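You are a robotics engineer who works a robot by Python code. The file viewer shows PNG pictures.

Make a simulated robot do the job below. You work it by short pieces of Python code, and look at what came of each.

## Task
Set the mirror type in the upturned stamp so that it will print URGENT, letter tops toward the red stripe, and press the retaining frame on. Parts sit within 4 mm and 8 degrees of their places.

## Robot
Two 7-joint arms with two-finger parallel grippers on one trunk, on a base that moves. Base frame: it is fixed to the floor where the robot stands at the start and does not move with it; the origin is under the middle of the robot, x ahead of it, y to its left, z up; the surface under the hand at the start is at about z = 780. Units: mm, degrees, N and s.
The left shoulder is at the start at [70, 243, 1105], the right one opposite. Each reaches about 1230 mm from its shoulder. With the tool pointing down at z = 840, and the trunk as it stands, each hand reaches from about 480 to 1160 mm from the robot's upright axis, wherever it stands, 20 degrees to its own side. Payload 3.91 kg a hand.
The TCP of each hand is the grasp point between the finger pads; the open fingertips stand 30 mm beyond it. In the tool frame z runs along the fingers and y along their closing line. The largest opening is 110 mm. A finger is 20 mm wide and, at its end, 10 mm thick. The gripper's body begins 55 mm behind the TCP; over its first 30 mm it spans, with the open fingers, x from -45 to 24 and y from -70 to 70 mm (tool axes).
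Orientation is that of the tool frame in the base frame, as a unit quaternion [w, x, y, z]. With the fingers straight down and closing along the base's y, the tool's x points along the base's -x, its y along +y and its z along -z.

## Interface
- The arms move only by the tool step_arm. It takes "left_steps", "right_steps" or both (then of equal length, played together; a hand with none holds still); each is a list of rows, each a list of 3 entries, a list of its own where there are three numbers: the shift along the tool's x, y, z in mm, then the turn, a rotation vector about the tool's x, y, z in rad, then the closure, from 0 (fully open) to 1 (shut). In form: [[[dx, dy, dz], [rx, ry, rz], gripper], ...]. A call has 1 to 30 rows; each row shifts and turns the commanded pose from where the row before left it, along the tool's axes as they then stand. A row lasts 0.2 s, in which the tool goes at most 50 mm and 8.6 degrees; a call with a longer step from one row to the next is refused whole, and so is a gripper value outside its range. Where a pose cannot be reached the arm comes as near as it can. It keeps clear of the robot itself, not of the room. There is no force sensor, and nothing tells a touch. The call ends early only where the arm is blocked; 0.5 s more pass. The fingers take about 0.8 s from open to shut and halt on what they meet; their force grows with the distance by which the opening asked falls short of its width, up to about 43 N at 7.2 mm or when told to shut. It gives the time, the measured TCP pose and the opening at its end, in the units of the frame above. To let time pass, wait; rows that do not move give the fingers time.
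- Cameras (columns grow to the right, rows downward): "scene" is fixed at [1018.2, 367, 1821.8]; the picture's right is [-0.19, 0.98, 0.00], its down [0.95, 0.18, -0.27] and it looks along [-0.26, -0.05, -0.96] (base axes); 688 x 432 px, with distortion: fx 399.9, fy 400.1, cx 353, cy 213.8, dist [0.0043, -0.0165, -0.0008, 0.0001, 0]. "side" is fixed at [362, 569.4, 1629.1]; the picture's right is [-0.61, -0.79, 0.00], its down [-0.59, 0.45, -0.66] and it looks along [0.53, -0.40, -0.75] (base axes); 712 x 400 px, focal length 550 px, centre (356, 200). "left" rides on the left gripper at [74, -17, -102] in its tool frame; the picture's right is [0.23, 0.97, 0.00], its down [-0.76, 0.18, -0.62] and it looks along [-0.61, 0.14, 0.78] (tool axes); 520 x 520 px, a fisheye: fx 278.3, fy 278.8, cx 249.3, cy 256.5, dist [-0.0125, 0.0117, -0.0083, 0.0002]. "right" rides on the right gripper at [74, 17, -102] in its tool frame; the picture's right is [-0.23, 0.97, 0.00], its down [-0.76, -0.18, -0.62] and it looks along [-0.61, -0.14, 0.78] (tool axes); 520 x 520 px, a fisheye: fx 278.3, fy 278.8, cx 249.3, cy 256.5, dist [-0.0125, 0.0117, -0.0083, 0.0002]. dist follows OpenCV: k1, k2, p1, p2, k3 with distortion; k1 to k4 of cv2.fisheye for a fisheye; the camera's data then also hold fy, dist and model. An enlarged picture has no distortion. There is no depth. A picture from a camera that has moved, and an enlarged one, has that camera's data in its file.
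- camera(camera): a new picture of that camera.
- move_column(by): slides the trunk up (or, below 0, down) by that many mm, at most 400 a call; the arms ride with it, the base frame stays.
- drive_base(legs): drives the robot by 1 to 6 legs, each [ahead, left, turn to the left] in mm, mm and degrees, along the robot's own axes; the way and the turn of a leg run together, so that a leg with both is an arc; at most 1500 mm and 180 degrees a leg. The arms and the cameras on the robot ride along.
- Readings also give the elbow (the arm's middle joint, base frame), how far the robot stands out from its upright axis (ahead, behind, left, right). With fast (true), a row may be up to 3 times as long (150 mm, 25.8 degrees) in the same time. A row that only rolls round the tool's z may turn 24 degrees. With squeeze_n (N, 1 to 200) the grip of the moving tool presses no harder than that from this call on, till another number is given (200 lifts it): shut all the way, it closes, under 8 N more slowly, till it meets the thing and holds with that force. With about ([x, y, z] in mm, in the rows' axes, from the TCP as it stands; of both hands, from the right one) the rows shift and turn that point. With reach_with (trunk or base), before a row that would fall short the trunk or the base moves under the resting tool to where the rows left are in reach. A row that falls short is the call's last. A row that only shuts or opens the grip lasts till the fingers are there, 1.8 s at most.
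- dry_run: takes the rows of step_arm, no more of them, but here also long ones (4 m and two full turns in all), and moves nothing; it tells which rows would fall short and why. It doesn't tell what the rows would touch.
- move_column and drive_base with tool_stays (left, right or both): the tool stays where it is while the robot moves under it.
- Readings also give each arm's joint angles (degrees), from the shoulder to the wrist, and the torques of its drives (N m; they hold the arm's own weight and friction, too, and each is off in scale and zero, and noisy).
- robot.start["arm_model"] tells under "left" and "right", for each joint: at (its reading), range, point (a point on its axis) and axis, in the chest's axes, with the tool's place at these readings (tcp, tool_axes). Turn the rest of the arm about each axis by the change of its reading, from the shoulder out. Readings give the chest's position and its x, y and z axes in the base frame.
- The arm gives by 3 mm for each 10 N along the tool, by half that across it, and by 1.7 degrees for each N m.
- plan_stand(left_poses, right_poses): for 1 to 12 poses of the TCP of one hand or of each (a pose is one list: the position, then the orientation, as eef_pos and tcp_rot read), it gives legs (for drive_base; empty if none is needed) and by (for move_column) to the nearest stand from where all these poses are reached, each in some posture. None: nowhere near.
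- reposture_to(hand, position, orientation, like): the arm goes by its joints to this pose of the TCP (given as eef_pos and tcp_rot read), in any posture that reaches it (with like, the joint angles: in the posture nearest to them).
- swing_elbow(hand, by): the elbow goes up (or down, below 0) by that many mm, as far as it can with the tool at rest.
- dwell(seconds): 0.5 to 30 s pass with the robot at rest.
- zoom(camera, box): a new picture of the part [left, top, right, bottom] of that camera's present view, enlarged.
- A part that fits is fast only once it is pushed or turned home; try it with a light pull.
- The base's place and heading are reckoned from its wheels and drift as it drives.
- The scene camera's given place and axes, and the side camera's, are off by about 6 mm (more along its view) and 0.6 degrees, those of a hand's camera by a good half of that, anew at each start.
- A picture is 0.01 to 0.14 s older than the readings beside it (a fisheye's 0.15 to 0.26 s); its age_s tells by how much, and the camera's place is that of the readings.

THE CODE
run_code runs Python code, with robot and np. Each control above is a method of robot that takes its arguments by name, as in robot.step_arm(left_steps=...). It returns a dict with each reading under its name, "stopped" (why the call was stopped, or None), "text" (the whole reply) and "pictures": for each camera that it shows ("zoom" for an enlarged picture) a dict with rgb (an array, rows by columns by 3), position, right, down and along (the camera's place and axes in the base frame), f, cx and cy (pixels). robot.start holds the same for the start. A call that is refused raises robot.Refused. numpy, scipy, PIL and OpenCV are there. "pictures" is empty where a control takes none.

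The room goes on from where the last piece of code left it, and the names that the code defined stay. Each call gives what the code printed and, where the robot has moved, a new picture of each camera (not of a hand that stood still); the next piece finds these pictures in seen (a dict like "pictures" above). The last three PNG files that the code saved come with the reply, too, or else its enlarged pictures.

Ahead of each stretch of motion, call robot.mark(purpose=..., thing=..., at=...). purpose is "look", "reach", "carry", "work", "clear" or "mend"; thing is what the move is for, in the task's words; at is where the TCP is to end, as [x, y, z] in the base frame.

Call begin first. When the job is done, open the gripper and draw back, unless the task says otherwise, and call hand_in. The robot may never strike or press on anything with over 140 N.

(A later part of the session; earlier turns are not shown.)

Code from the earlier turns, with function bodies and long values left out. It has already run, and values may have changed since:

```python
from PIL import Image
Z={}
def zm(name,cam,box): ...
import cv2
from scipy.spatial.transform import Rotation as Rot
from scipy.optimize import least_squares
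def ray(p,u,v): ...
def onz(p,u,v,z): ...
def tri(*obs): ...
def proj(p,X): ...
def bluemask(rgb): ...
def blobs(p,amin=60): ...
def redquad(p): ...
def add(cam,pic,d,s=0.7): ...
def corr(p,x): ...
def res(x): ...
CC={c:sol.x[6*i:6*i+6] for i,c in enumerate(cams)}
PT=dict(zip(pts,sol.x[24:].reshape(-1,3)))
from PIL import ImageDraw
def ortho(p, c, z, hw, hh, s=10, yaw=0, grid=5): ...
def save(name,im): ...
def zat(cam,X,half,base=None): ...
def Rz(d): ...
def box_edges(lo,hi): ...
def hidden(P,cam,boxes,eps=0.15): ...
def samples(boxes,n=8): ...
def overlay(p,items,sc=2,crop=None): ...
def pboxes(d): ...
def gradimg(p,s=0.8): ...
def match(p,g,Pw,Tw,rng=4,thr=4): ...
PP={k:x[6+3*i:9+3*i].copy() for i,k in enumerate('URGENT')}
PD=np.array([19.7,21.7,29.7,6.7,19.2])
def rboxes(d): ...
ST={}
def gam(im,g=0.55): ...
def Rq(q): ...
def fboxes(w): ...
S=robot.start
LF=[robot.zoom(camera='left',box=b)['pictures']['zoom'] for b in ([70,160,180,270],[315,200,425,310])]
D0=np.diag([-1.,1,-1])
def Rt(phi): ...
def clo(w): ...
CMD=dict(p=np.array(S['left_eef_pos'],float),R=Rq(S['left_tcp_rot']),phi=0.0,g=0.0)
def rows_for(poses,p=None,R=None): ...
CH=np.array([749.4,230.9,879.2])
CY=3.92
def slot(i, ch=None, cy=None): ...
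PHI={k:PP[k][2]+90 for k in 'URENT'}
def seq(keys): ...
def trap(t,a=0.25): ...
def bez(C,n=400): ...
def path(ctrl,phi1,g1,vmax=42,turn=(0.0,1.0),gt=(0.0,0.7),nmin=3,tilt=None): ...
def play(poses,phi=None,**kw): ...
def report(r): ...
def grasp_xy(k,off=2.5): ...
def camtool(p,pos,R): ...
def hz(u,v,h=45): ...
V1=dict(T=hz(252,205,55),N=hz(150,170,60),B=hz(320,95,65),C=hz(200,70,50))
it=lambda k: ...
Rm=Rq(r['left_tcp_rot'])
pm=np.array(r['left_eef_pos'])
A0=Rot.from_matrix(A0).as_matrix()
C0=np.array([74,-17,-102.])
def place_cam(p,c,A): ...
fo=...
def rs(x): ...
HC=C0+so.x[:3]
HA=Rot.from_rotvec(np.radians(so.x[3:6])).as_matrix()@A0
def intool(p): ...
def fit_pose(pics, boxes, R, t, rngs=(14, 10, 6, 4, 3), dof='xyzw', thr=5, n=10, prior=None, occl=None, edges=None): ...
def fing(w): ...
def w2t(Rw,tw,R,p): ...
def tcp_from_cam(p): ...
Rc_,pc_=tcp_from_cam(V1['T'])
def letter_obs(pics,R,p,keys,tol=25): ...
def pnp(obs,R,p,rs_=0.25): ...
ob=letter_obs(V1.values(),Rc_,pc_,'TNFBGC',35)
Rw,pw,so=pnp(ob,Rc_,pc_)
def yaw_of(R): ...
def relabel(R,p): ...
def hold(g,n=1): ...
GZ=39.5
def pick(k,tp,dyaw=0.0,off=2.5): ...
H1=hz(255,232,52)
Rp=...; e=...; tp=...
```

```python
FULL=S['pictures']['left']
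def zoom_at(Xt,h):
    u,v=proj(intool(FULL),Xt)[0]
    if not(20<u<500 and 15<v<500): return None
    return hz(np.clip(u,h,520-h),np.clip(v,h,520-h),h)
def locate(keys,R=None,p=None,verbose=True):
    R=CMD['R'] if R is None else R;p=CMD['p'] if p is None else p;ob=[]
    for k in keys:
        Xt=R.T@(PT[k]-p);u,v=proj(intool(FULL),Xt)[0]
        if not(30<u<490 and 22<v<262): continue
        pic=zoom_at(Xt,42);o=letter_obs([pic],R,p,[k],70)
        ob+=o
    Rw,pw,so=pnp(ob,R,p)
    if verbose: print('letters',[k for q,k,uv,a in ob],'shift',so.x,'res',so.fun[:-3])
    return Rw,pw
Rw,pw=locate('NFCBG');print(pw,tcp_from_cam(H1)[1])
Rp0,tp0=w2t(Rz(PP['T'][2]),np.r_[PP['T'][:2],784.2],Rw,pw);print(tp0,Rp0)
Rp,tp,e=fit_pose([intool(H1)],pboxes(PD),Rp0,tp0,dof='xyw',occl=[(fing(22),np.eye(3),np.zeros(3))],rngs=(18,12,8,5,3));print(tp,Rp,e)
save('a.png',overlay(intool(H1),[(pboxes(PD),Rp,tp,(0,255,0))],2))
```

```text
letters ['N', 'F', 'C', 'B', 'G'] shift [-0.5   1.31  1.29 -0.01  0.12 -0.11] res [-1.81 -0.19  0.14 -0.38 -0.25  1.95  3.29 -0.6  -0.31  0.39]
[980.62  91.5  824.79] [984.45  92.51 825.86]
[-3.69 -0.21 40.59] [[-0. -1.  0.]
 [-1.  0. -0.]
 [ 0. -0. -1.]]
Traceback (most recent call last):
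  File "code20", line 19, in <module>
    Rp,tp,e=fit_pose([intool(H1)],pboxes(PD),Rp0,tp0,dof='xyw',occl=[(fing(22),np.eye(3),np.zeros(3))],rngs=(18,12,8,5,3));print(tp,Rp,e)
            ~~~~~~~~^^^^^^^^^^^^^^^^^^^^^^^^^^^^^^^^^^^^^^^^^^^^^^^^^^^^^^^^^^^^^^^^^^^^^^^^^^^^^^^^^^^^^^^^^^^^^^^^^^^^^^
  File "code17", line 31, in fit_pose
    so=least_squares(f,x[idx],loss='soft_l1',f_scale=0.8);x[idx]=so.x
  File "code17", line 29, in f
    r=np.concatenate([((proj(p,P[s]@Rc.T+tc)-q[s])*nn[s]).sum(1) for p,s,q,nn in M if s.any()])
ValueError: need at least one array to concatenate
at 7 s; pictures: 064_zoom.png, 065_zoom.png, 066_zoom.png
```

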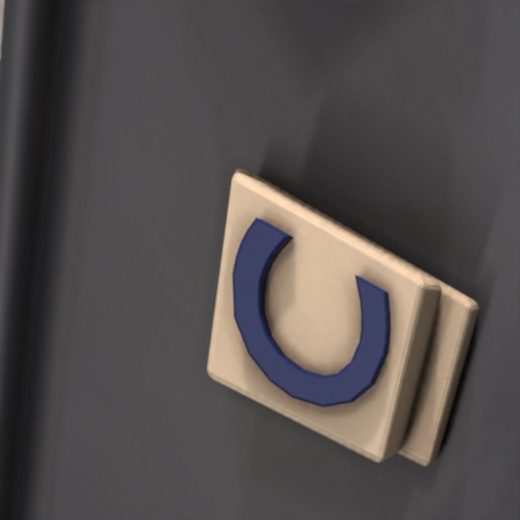

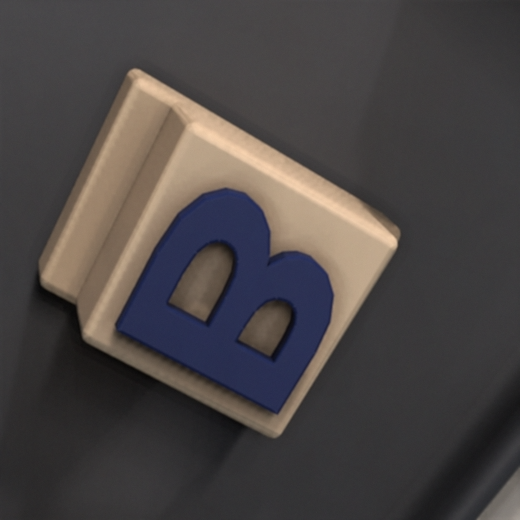

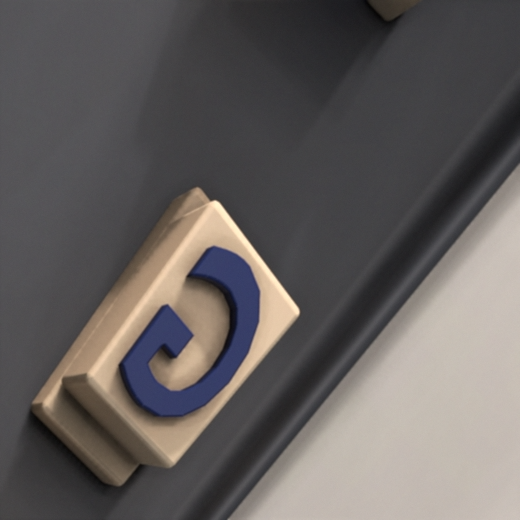

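```python
relabel(Rot.from_matrix([Rw,CMD['R']]).mean().as_matrix(),pw)
HELD=dict(R=Rp.copy(),t=np.array([-4.3,-0.05,40.8]))
def carry(k,hover=26,back=0.0):
    i='URGENT'.index(k);phi=CY+90 if k!='G' else CY-90
    W=slot(i)+Rz(CY)@np.array([0,-back,hover]);tgt=W-Rt(phi)@HELD['t']
    s=CMD['p']
    poses,ph=path([s+[0,0,130],(s+tgt)/2*[1,1,0]+[0,0,tgt[2]+45],tgt+[0,0,55],tgt],phi,CMD['g'],turn=(0.1,0.97),nmin=10,vmax=36)
    low=[round(q[2]-HELD['t'][2]-879.2,1) for q,Q,g in poses if q[0]<830];assert min(low)>hover-1,low
    robot.mark(purpose="carry",thing="type piece "+k,at=(tgt-[0,0,hover]).tolist())
    return play(poses,ph)
r=carry('T',hover=18,back=1.0)
```

```text
t 13.3 stopped None pos [748.5 276.8 938.7] err [2.26 0.56 0.7 ] rot err [ 0.09 -0.24 -0.19] w 20.6
  j [77.2, 52.6, -70.9, 108.6, 84.7, -100.6, 147.8] tq [42.25, 3.97, 19.47, 0.79, 0.29, -0.16, -0.41] elbow [420.2, 649.9, 1046.8] base [0.1, 3.4, -0.2] chest [11.1, 1.6, 1111.3]
at 13 s; pictures: scene, left, side
```

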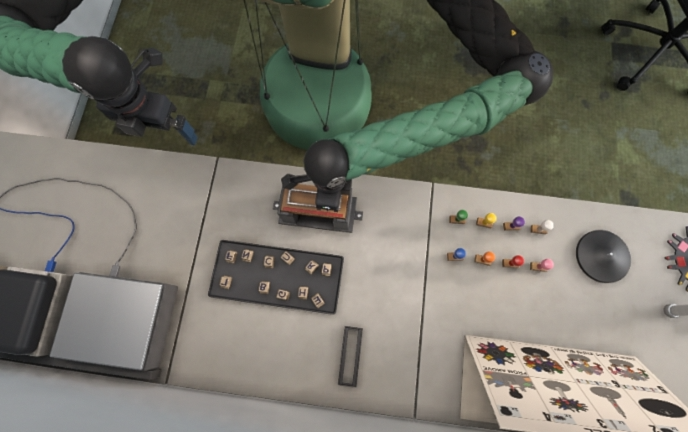

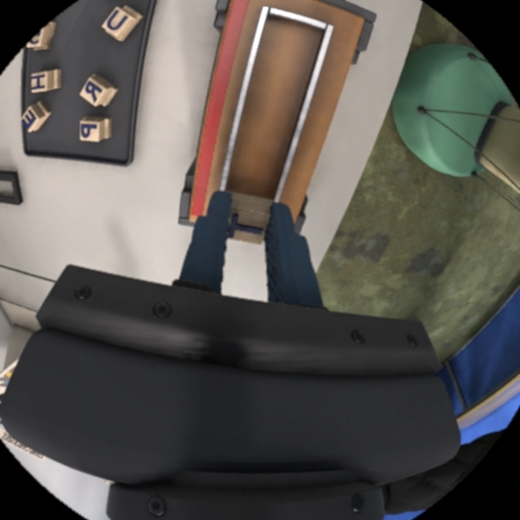

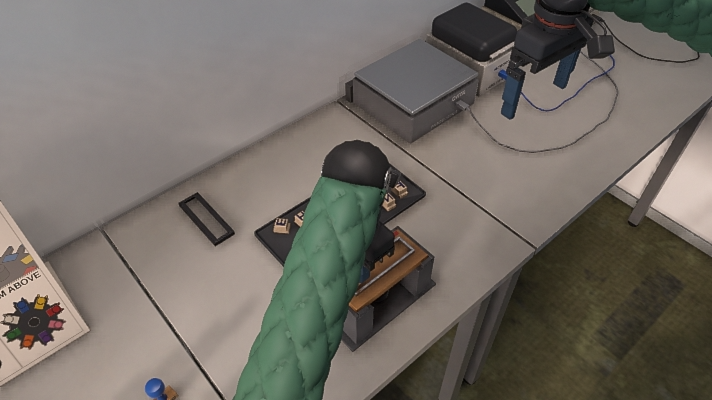

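```python
RD=np.array([123.1,31.2,3.5,6.9])
Rs,ts=w2t(Rz(CY),CH,CMD['R'],CMD['p'])
def stamp_pics(Rs,ts,sgn=1):
    return [zoom_at(ts+Rs@np.array([0,y*sgn,7]),h) for y,h in ((-52,55),(-5,60),(35,60))]
SP=stamp_pics(Rs,ts);H2=hz(252,215,55)
I3=np.eye(3);O3=np.zeros(3)
ims=[overlay(intool(p),[(rboxes(RD),Rs,ts,(0,255,0))],1) for p in SP]+[overlay(intool(H2),[(pboxes(PD),HELD['R'],HELD['t'],(255,0,0))],1)]
save('a.png',np.vstack([np.hstack(ims[:2]),np.hstack(ims[2:])]))
save('b.png',gam(np.array(Image.fromarray(H2['rgb']).resize((1040,1040),Image.BICUBIC)),0.7))
```

```text
at 13 s; pictures: a.png, b.png
```

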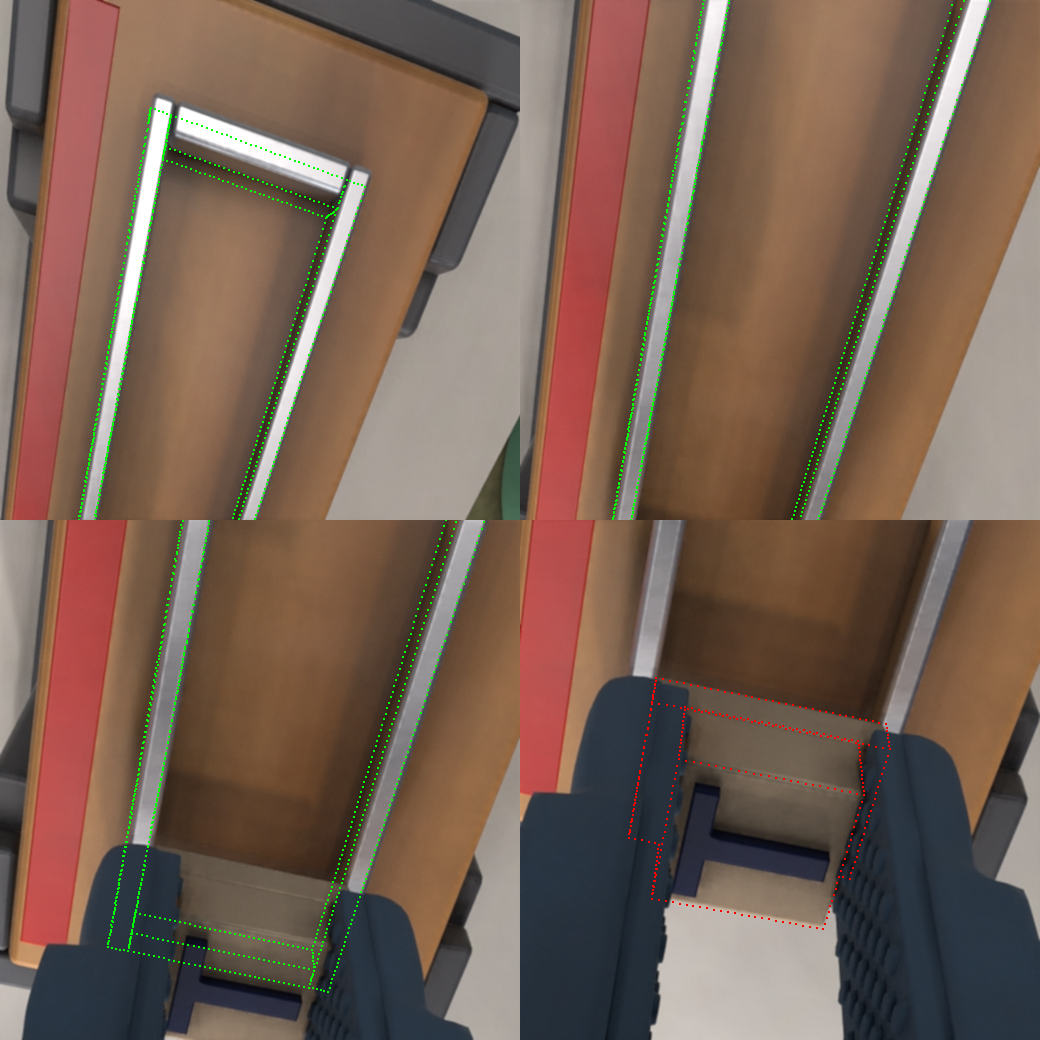

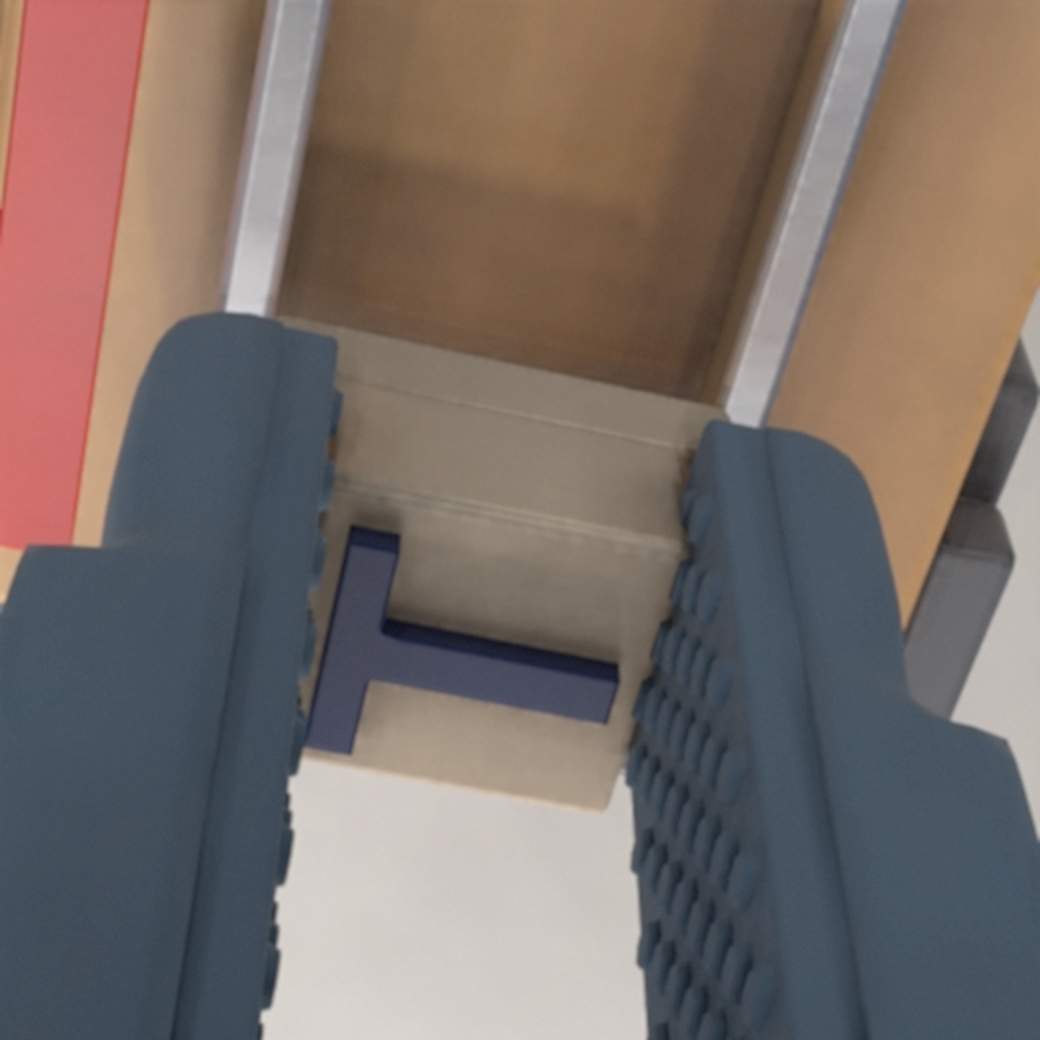

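```python
def seg(a,b,n):
    a=np.array(a,float);b=np.array(b,float);t=np.linspace(0,1,n)[:,None]
    return a+(b-a)*t,np.tile((b-a)/np.linalg.norm(b-a),(n,1))
def cat(L): return np.vstack([l[0] for l in L]),np.vstack([l[1] for l in L])
def sedges(d):
    Lc,Wc,t,h,x0,x1,sl=d;E=[]   # Lc,Wc: bar centre distances; t: seen width of a bar
    for s in (1,-1):
        for e in (1,-1):
            E.append(seg((s*Wc/2+e*t/2,-59,h),(s*Wc/2+e*t/2,59,h),30))
            E.append(seg((-13,s*Lc/2+e*t/2,h),(13,s*Lc/2+e*t/2,h),14))
        E.append(seg((x0+1.2,s*sl,0),(x1-1.2,s*sl,0),8))
    for x in (x0,x1): E.append(seg((x,-70,0),(x,70,0),30))
    return cat(E)
SD=np.array([126.6,34.7,3.1,6.8,27.1,35.1,73.5])
def fit_stamp_dims(pics,R,t,d,rngs=(3,2.5,2.5)):
    G=[gradimg(p,0.8) for p in pics];x=np.r_[0,0,0,0,d]
    for rng in rngs:
        Rc=R@Rz(x[3]);tc=t+x[:3];P,T=sedges(x[4:]);M=[]
        for p,g in zip(pics,G):
            q,nn,ok,gm=match(p,g,P@Rc.T+tc,T@Rc.T,rng,8);M.append((p,ok,q,nn))
        def f(x):
            P,T=sedges(x[4:]);Rc=R@Rz(x[3]);tc=t+x[:3]
            return np.concatenate([((proj(p,P[s]@Rc.T+tc)-q[s])*nn[s]).sum(1) for p,s,q,nn in M])
        so=least_squares(f,x,loss='soft_l1',f_scale=0.6);x=so.x
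    return x,np.median(abs(so.fun))
x,e=fit_stamp_dims(list(ST.values()),Rz(CY),CH,SD);print(x,e)
SD=x[4:].copy();CH=CH+x[:3];CY=CY+x[3];print(CH,CY)
def dots(p,P,sc=1,col=(0,255,0),im=None):
    im=Image.fromarray(p['rgb'] if im is None else im)
    if im.size[0]!=p['rgb'].shape[1]*sc: im=im.resize((p['rgb'].shape[1]*sc,p['rgb'].shape[0]*sc),Image.BICUBIC)
    d=ImageDraw.Draw(im)
    for u,v in (proj(p,P)+0.5)*sc-0.5: d.rectangle([u-0.6,v-0.6,u+0.6,v+0.6],fill=col)
    return np.array(im)
BODY=[((-45,-70,-85),(24,70,-55))]
occ=[(fing(20.6),I3,O3),(pboxes(PD),HELD['R'],HELD['t']),(BODY,I3,O3)]
Rs0,ts0=w2t(Rz(CY),CH,CMD['R'],CMD['p']);ts0=ts0+Rs0@[0,-1.8,0]
pics=[intool(p) for p in SP+[H2]]
for dof in ('xyzw','xyzuvw'):
    Rs,ts,e=fit_pose(pics,[],Rs0,ts0,dof=dof,edges=sedges(SD),occl=occ,rngs=(9,7,5,4,3),thr=6,prior=[5,5,5,.15,.15,1])
    print(dof,ts,np.degrees(Rot.from_matrix(Rs0.T@Rs).as_rotvec()),e)
    print(' piece in channel',Rs.T@(HELD['t']-ts),np.degrees(Rot.from_matrix(Rs.T@HELD['R']).as_rotvec()))
ims=[dots(p,sedges(SD)[0]@Rs.T+ts) for p in pics]
save('a.png',np.vstack([np.hstack(ims[:2]),np.hstack(ims[2:])]))
```

```text
[  0.15  -0.06   0.25  -0.12 126.21  34.63   2.97   6.75  26.78  35.43  73.7 ] 0.2793343338354743
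[749.55 230.84 879.45] 3.795401419035845
xyzw [47.44  0.37 59.2 ] [0.   0.   0.26] (0.7018345778399546, 330)
 piece in channel [ 0.54 51.74 18.4 ] [-0.22  0.15  0.83]
xyzuvw [47.25  0.41 58.91] [-0.25  0.93  0.3 ] (0.8178307572798057, 344)
 piece in channel [ 0.32 51.47 18.34] [ 0.02 -0.78  0.79]
at 13 s; pictures: a.png
```

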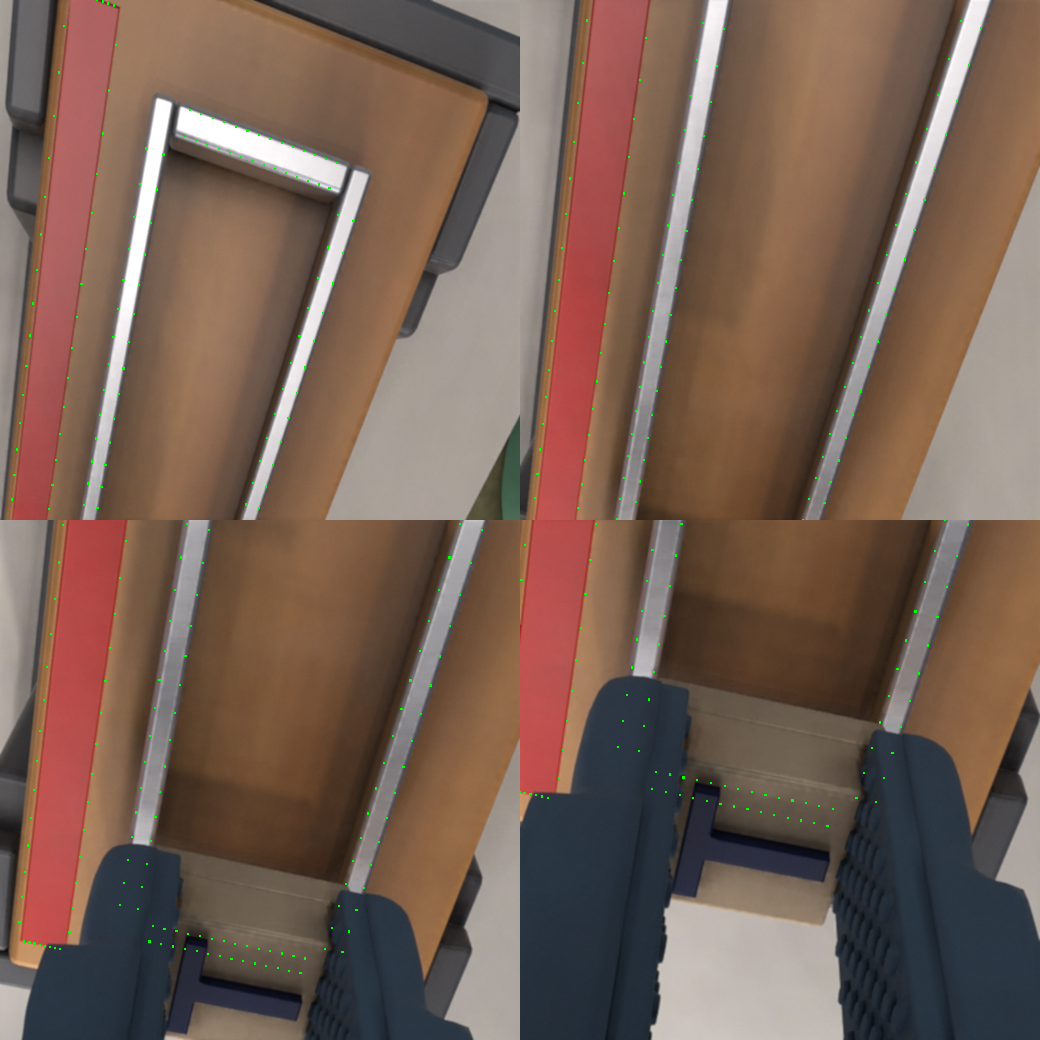

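```python
def pedges(R):
    # edges of a held piece that the hand camera sees; model frame of the piece
    w,hl,fl,fh,H=PD
    near=np.sign((R.T@np.array([1.,0,0]))[1]);rt=np.sign((R.T@np.array([0,1.,0]))[0])
    return cat([seg((-12.5,near*w/2,0),(12.5,near*w/2,0),24),seg((-7*rt,-near*w/2,H),(9.5*rt,-near*w/2,H),20),seg((rt*hl/2,-8.5*near,H),(rt*hl/2,8*near,H),16)])
def fit_held(pic,R,t,rngs=(8,5,3,3),dof='xyw'):
    return fit_pose([intool(pic)],[],R,t,dof=dof,edges=pedges(R),rngs=rngs,thr=2.5,prior=[1,2,1,1,1,2])
for pic in (H1,H2):
    Rp,tp,e=fit_held(pic,HELD['R'],HELD['t']);print(tp,np.degrees(np.arctan2(Rp[0,0],-Rp[1,0])),e)
HELD=dict(R=Rp,t=tp)
def measure(show=True,sgn=1,w=20.6,extra=(),rngs=(12,9,6,4,3)):
    global Rs,ts,MP
    Rs0,ts0=w2t(Rz(CY),CH,CMD['R'],CMD['p'])
    MP=[]
    for y in np.arange(-60,75,33)*sgn:
        Xt=ts0+Rs0@np.array([8,y,7]);u,v=proj(intool(FULL),Xt)[0]
        if v<190:
            p=zoom_at(Xt,58)
            if p is not None: MP.append(p)
    MP.append(hz(240,200,68));pics=[intool(p) for p in MP]
    occ=[(fing(w),I3,O3),(pboxes(PD),HELD['R'],HELD['t']),(BODY,I3,O3)]+[(pboxes(PD),Rs0,ts0+Rs0@np.array([0,y,0])) for y in SET.values()]+list(extra)
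    Rs,ts,e=fit_pose(pics,[],Rs0,ts0,dof='xyzw',edges=sedges(SD),occl=occ,rngs=rngs,thr=6,prior=[5,5,5,.15,.15,1])
    Rw=Rz(CY)@Rs.T;pw=CH-Rw@ts
    print('tool shift vs plan',pw-CMD['p'],'yaw',round((yaw_of(Rw)-CMD['phi']+180)%360-180,2),e)
    relabel(Rw,pw)
    print('piece in channel',Rs.T@(HELD['t']-ts),np.degrees(Rot.from_matrix(Rs.T@HELD['R']).as_rotvec()))
    if show:
        ims=[dots(p,pedges(HELD['R'])[0]@HELD['R'].T+HELD['t'],1,(255,0,255),dots(p,sedges(SD)[0]@Rs.T+ts)) for p in (pics[0],pics[-1])]
        save('a.png',gam(np.hstack(ims),0.8))
SET={}
Rs,ts,e=fit_pose(pics,[],Rs0,ts0,dof='xyzw',edges=sedges(SD),occl=occ,rngs=(9,7,5,4,3),thr=6,prior=[5,5,5,.15,.15,1])
Rw=Rz(CY)@Rs.T;relabel(Rw,CH-Rw@ts)
def tool_for(c,dyaw=0):
    # tool pose that puts the held thing at channel coordinates c, square to the channel
    a=yaw_of(Rz(CY)@HELD['R'].T)+dyaw;phi=CMD['phi']+(a-CMD['phi']+180)%360-180
    return CH+Rz(CY)@np.array(c,float)-Rt(phi)@HELD['t'],phi
tg,ph=tool_for([0,49.8,8.7]);print(tg-CMD['p'],ph-CMD['phi'])
poses,ph=path([tg+[0,0,5],tg],ph,CMD['g'],vmax=5)
r=play(poses,ph)
measure()
```

```text
[-4.15 -0.57 40.8 ] -0.5181192656158462 (0.7216118329624064, 63)
[-4.06 -0.37 40.8 ] -1.1704998486091727 (1.3137287984862338, 63)
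[-0.82 -1.75 -9.7 ] -1.039381772337137
t 14.4 stopped None pos [748.6 274.1 928.8] err [ 2.53 -2.35 -0.15] rot err [-0.08 -0.08 -0.03] w 20.6
  j [76.6, 52.5, -71.0, 108.7, 84.3, -100.0, 146.9] tq [41.71, 4.87, 19.62, 0.82, 0.11, -0.16, -0.31] elbow [421.2, 649.0, 1044.9] base [0.1, 3.4, -0.2] chest [11.1, 1.6, 1111.3]
tool shift vs plan [-0.38 -1.38  0.87] yaw 0.45 (0.636192609804141, 444)
piece in channel [-0.5  48.45  9.57] [-0.22  0.16  0.45]
at 14 s; pictures: scene, left, side, a.png
```

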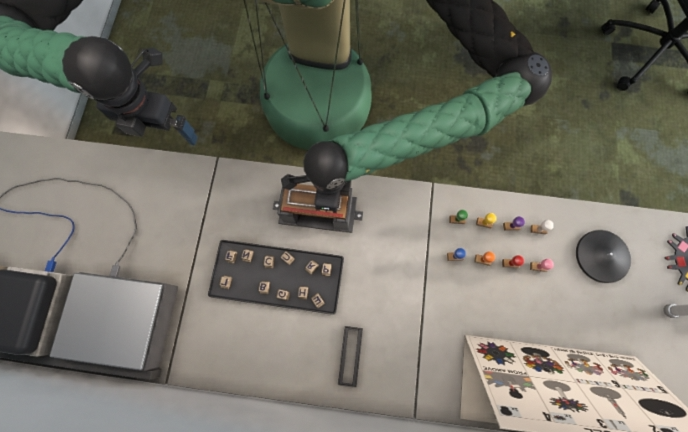

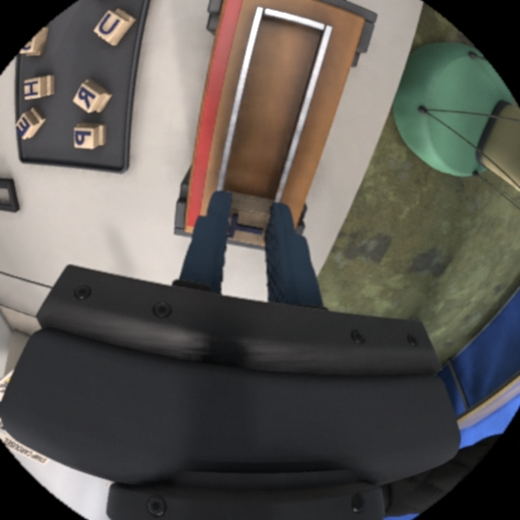

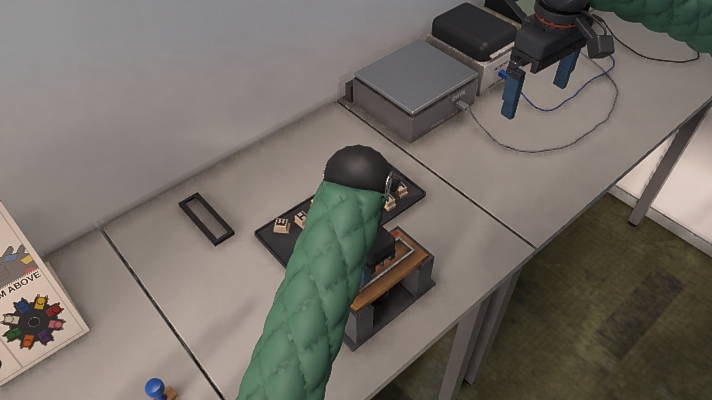

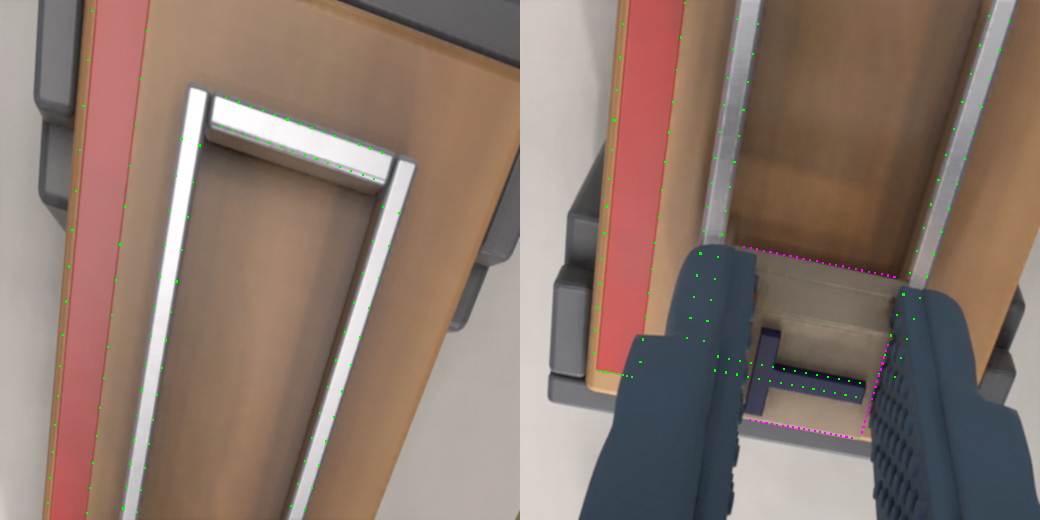

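```python
def corners(name='b.png',h=22):
    ims=[]
    for s in (-1,1):
        Xt=HELD['t']+np.array([9.85,s*14.85,0]);p=intool(zoom_at(Xt,h))
        P=np.vstack([seg((sx*(SD[1]/2-1.75),-60,6.9),(sx*(SD[1]/2-1.75),60,6.9),120)[0] for sx in (1,-1)])@Rs.T+ts
        w,hl,fl,fh,H=PD
        Q=np.vstack([seg((-fl/2,sy*w/2,0),(fl/2,sy*w/2,0),30)[0] for sy in (1,-1)]+[seg((sx*fl/2,sy*w/2,0),(sx*fl/2,sy*w/2,fh),8)[0] for sx in (1,-1) for sy in (1,-1)])@HELD['R'].T+HELD['t']
        ims.append(dots(p,Q,1,(255,0,255),dots(p,P,1,(0,255,0),gam(p['rgb'],0.6))))
    save(name,np.hstack(ims))
HELD['t']=np.array([-4.1,-0.1,40.8])
corners()
```

```text
at 14 s; pictures: b.png
```

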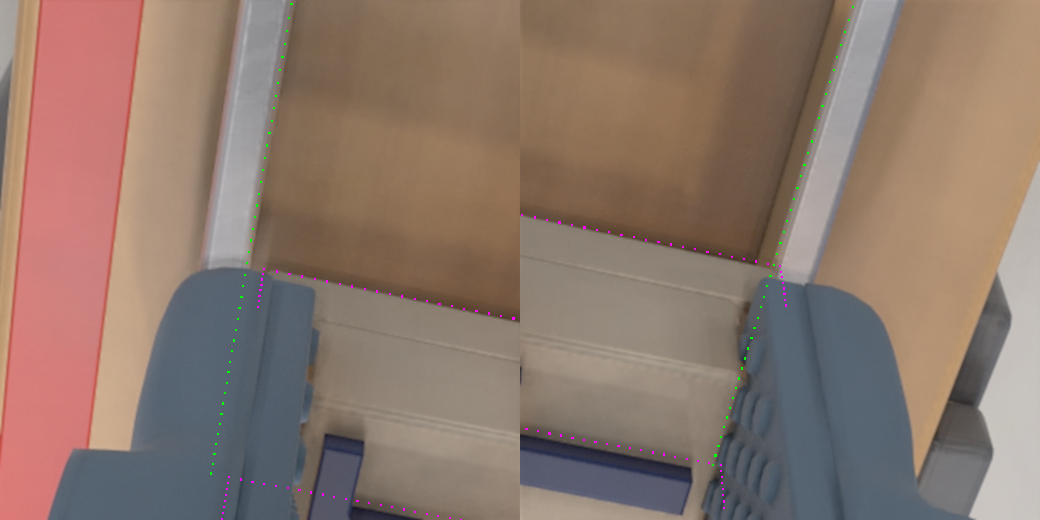

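```python
def rows_c(cs,g=None):
    out=[]
    for c in cs:
        tg,ph=tool_for(c);out.append((tg,Rt(ph),CMD['g'] if g is None else g))
    return out,ph
poses,ph=rows_c([(0,49.2,8.8),(0,49.6,7.2),(0,49.8,4),(0,50,1.2),(0,50.8,0.2),(0,52,0.1)])
r=play(poses,ph)
measure();corners()
```

```text
t 15.8 stopped None pos [748.5 276.5 919.7] err [ 2.31 -2.12 -0.65] rot err [-0.17  0.16  0.05] w 20.6
  j [75.8, 52.8, -71.1, 108.5, 83.9, -99.3, 146.5] tq [40.65, 7.2, 18.61, -0.84, -0.56, -0.61, -0.3] elbow [415.8, 650.6, 1037.0] base [0.1, 3.4, -0.2] chest [10.8, 1.2, 1111.3]
tool shift vs plan [-0.08 -0.85 -0.2 ] yaw 0.1 (0.6964383477134807, 240)
piece in channel [-0.15 51.16 -0.1 ] [-0.22  0.16  0.1 ]
at 16 s; pictures: scene, left, side, a.png, b.png
```

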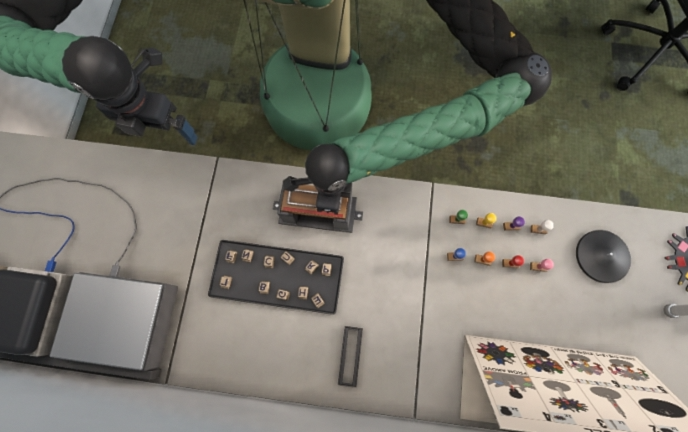

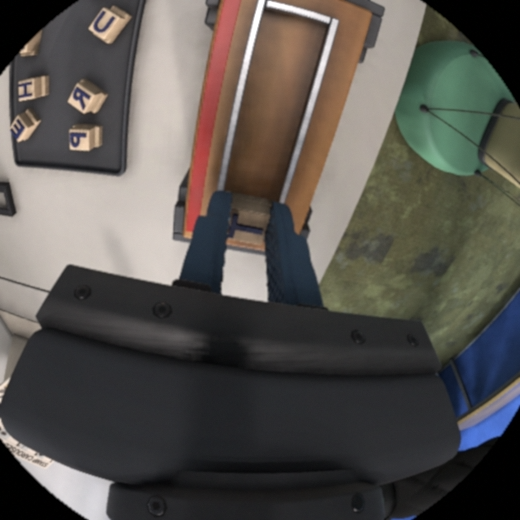

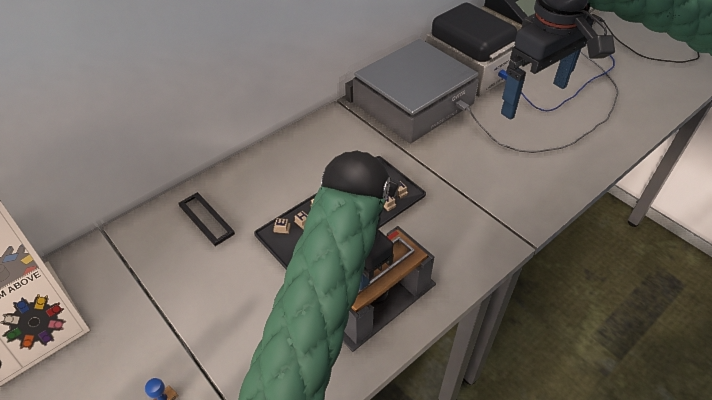

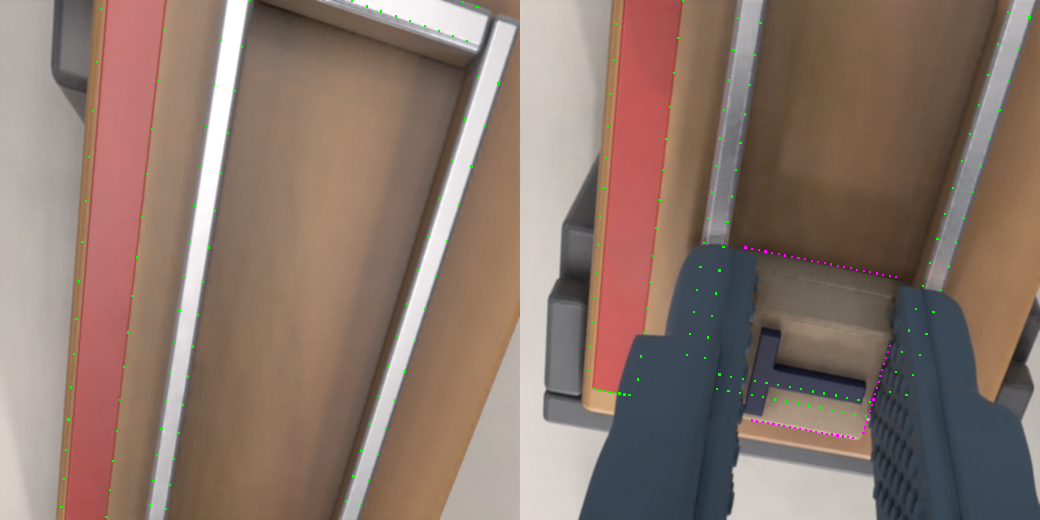

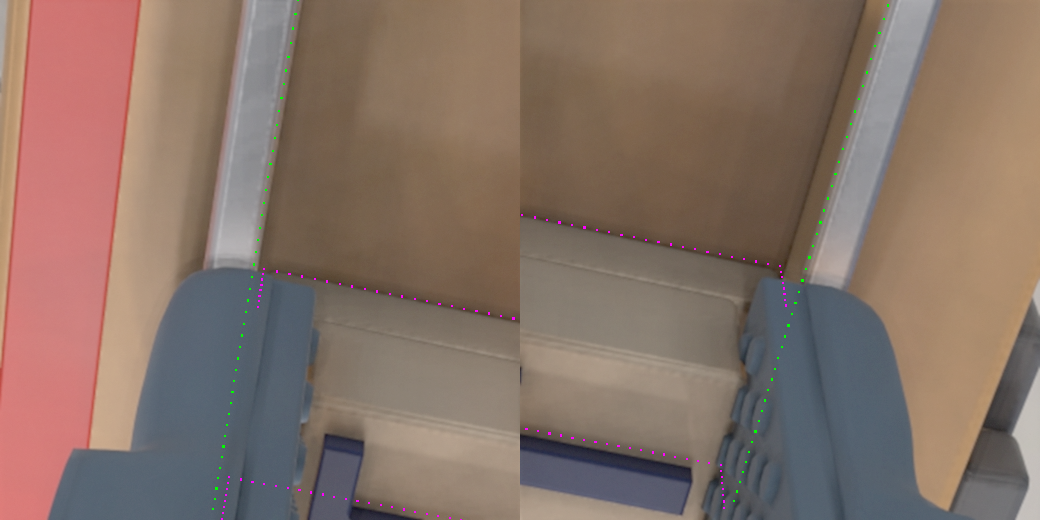

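```python
a=corr(Z['sc_tray'],CC['scene']);b=corr(Z['sd_tray'],CC['side'])
for z in (785,788,791,794): print(z,onz(a,300,91,z)[:2],onz(a,560,123,z)[:2],'|',onz(b,330,320,z)[:2],onz(b,520,188,z)[:2])
SET['T']=51.2
def release_and_reach(k,prev,w=34,wn=34):
    robot.mark(purpose="clear",thing="type piece "+prev,at=(CMD['p']+[0,0,22]).tolist())
    p=CMD['p'].copy();R=CMD['R'].copy();g=clo(w)
    pre=[(p,R,g),(p+[0,0,5],R,g),(p+[0,0,18],R,g)]
    sv=dict(CMD);CMD.update(p=p+[0,0,18],g=g)
    tgt=np.r_[grasp_xy(k),862.];s=CMD['p']
    poses,ph=path([s+[0,0,35],(s+tgt)/2*[1,1,0]+[0,0,s[2]+35],tgt+[0,0,90],tgt],PHI[k],clo(wn),turn=(0.08,0.97),nmin=8,vmax=36)
    CMD.update(sv)
    low=[round(q[2]-30-879.4,1) for q,Q,g in poses if q[0]<830];assert min(low)>26,low
    play(pre[:1])
    robot.mark(purpose="reach",thing="type piece "+k,at=np.r_[tgt[:2],823.7].tolist())
    return play(pre[1:]+poses,ph)
r=release_and_reach('N','T')
```

```text
785 [871.07 115.21] [860.35 273.68] | [861.83 250.62] [872.32  74.35]
788 [871.5  115.96] [860.82 273.97] | [860.06 251.74] [870.51  76.1 ]
791 [871.94 116.7 ] [861.28 274.26] | [858.28 252.87] [868.69  77.85]
794 [872.37 117.45] [861.75 274.55] | [856.51 254.  ] [866.88  79.61]
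t 16.3 stopped None pos [749.6 278.3 919.3] err [ 3.49  0.53 -0.85] rot err [ 0.24 -0.08 -0.46] w 33.7
  j [75.9, 52.8, -71.3, 108.7, 83.3, -99.5, 146.2] tq [41.96, 3.95, 19.08, 1.15, 0.11, -0.25, -0.26] elbow [415.8, 650.6, 1037.0] base [0.1, 3.4, -0.2] chest [11.3, 1.8, 1111.2]
t 20.2 stopped None pos [908.5  73.9 862.2] err [ 3.54 -2.21  0.2 ] rot err [ 0.32 -0.33 -0.1 ] w 33.7
  j [78.8, 25.9, -77.3, 80.3, 77.7, -95.6, 141.1] tq [54.46, 1.15, 19.54, 2.36, 0.25, -0.25, -0.36] elbow [563.9, 442.9, 1020.5] base [0.1, 3.4, -0.2] chest [12.7, -0.9, 1107.7]
at 20 s; pictures: scene, left, side
```

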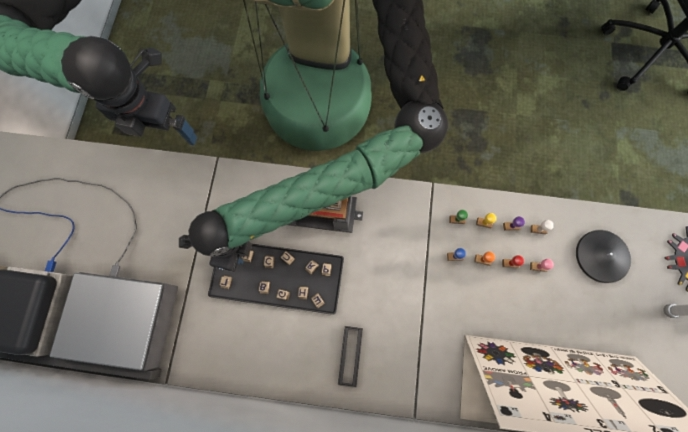

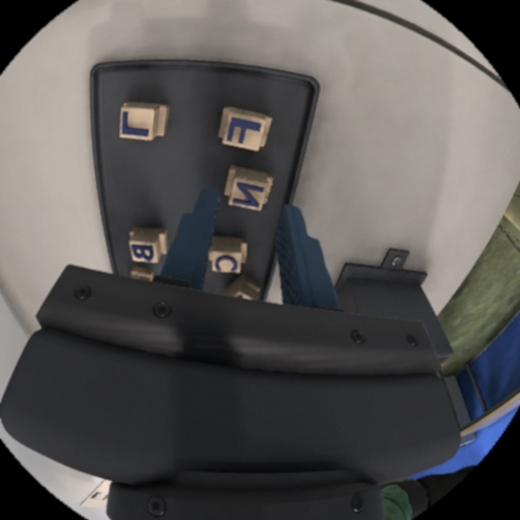

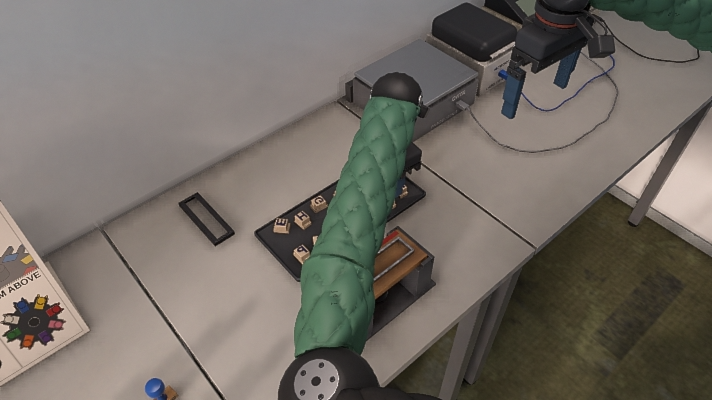

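```python
def letter_obs(pics,R,p,keys,tol=25):
    obs=[]
    for pic in pics:
        q=intool(pic);r_=pic['rgb'].astype(float)
        m=((r_[...,2]-r_[...,1]>14)&(r_[...,1]-r_[...,0]<11)&(r_[...,2]-r_[...,0]>14)).astype(np.uint8)
        m=cv2.morphologyEx(m,cv2.MORPH_OPEN,np.ones((3,3),np.uint8))
        n,l,s,c=cv2.connectedComponentsWithStats(m)
        for k in keys:
            uv=proj(q,R.T@(PT[k]-p))[0]
            if not(35<uv[0]<485 and 35<uv[1]<485): continue
            best=[i for i in range(1,n) if s[i,4]>700 and np.linalg.norm(c[i]-uv)<tol]
            if len(best)==1: obs.append((q,k,c[best[0]],s[best[0],4]))
    return obs
def aim(k,keys,w=34):
    Rw,pw=locate(keys);relabel(Rw,pw)
    Rp0,tp0=w2t(Rz(PP[k][2]),np.r_[PP[k][:2],784.2],Rw,pw)
    pic=zoom_at(tp0+[0,0,-10],48)
    Rp,tp,e=fit_pose([intool(pic)],pboxes(PD),Rp0,tp0,dof='xyw',occl=[(fing(w),I3,O3)],rngs=(10,7,5,3))
    dy=(yaw_of(Rw@Rp@D0)+(90 if k!='G' else -90)-CMD['phi']+180)%360-180
    print('by letters',tp0,'by edges',tp,'dyaw',round(dy,2),e)
    save('a.png',overlay(intool(pic),[(pboxes(PD),Rp,tp,(0,255,0))],2))
    return Rp,tp,dy
Rp,tp,dy=aim('N','NFLBC')
```

```text
letters ['N', 'F', 'L', 'B'] shift [ 0.03  0.19 -0.02  0.5  -0.07 -0.09] res [-0.06  0.14  0.14 -2.99  1.2   3.21 -2.26  0.03]
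by letters [-1.63  0.11 77.8 ] by edges [-2.03  0.07 77.8 ] dyaw 0.11 (0.4382580273099444, 155)
at 20 s; pictures: a.png
```

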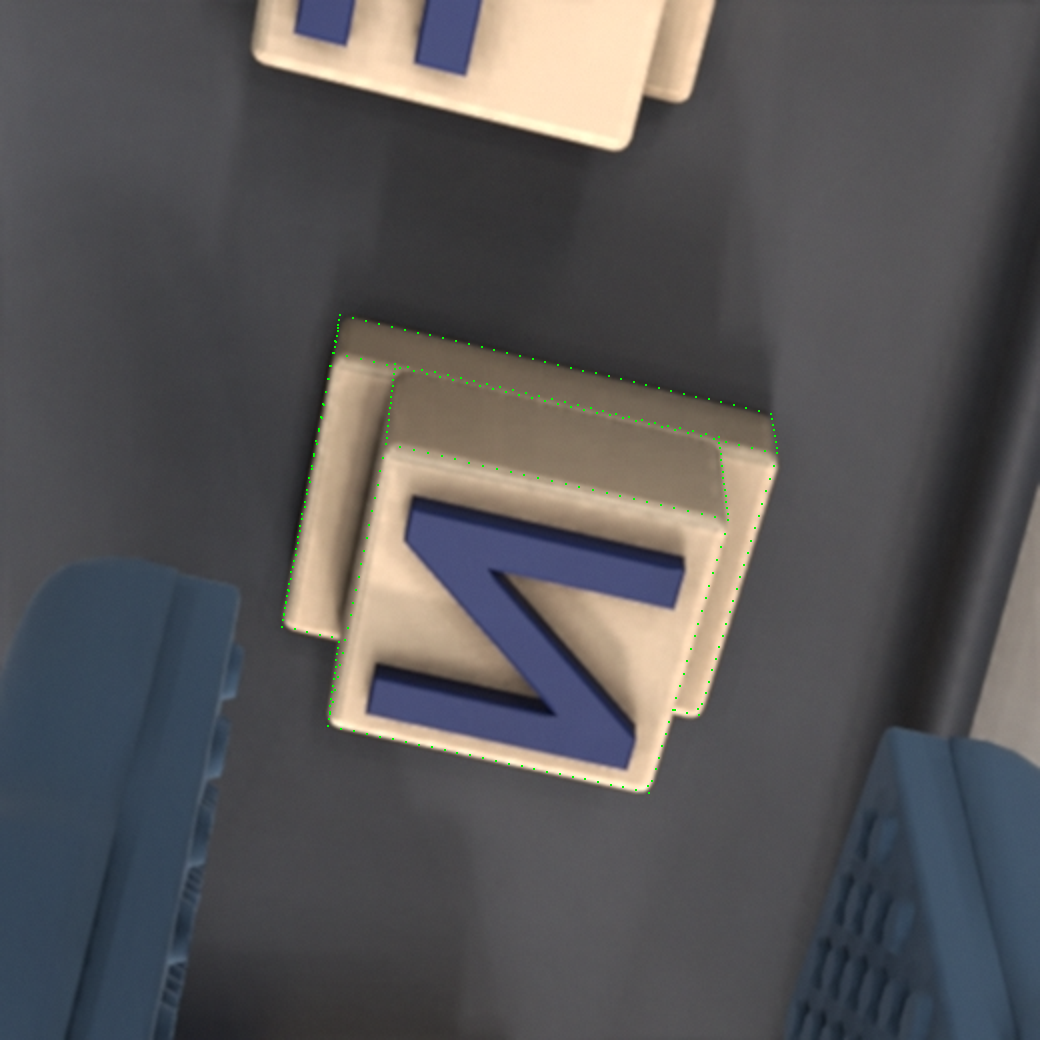

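```python
def pnp(obs,R,p,rs_=np.array([0.06,0.06,0.4])):
    def f(x):
        Q=Rot.from_rotvec(np.radians(x[3:])).as_matrix()@R
        return np.r_[np.concatenate([(proj(q,Q.T@(PT[k]-[0,0,0.2]-p-x[:3]))[0]-uv)/2.5 for q,k,uv,a in obs]),x[3:]/rs_]
    so=least_squares(f,np.zeros(6),loss='soft_l1');return Rot.from_rotvec(np.radians(so.x[3:])).as_matrix()@R,p+so.x[:3],so
_rl=relabel
def relabel(R,p):
    CMD['phi']+=(yaw_of(R)-CMD['phi']+180)%360-180;CMD['R']=Rt(CMD['phi']);CMD['p']=np.array(p,float)
relabel(Rt(PHI['N']),np.r_[grasp_xy('N'),862.])
Rp,tp,dy=aim('N','NFL')
r=pick('N',tp,dy)
def in_hand(k,keys):
    global HELD
    Rw,pw=locate(keys);relabel(Rw,pw)
    Rp0,tp0=w2t(Rz(PP[k][2]),np.r_[PP[k][:2],784.2],CMD['R'],pw)
    pic=hz(252,222,50);t0=np.array([tp0[0],-0.1,tp0[2]])
    Rp,tp,e=fit_pose([intool(pic)],[],Rp0,t0,dof='xyw',edges=pedges(Rp0),rngs=(10,6,4,3),thr=2.5,prior=[1,0.03,1,1,1,2])
    print('by letters',tp0,'by edges',tp,'yaw in hand',round(np.degrees(np.arctan(Rp[0,0]/-Rp[1,0])),2),e)
    HELD=dict(R=Rp,t=tp);save('a.png',overlay(intool(pic),[(pboxes(PD),Rp,tp,(0,255,0))],2))
in_hand('N','FLB')
```

```text
letters ['N', 'F', 'L'] shift [-0.02  0.7  -0.35  0.    0.    0.13] res [-0.49  0.5   0.23 -1.69  0.28  0.56]
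by letters [-1.8  -0.04 77.45] by edges [-1.98  0.04 77.45] dyaw 0.09 (0.4583259854268642, 155)
t 22.0 stopped None pos [907.2  74.8 823. ] err [ 2.31 -1.48 -0.7 ] rot err [ 0.32 -0.33 -0.32] w 21.0
  j [76.5, 25.9, -77.7, 79.8, 75.9, -93.7, 140.6] tq [54.43, 0.57, 17.9, 2.61, 0.2, -0.16, -0.26] elbow [562.6, 447.5, 996.4] base [0.1, 3.4, -0.2] chest [12.7, -0.9, 1107.7]
letters ['F', 'L'] shift [-0.85  1.32 -0.66  0.   -0.    0.4 ] res [ 0.02 -0.31 -0.03  0.46]
by letters [-1.01 -0.96 38.84] by edges [-0.85 -0.2  38.84] yaw in hand 0.26 (0.26133820826296184, 63)
at 22 s; pictures: scene, left, side, a.png
```

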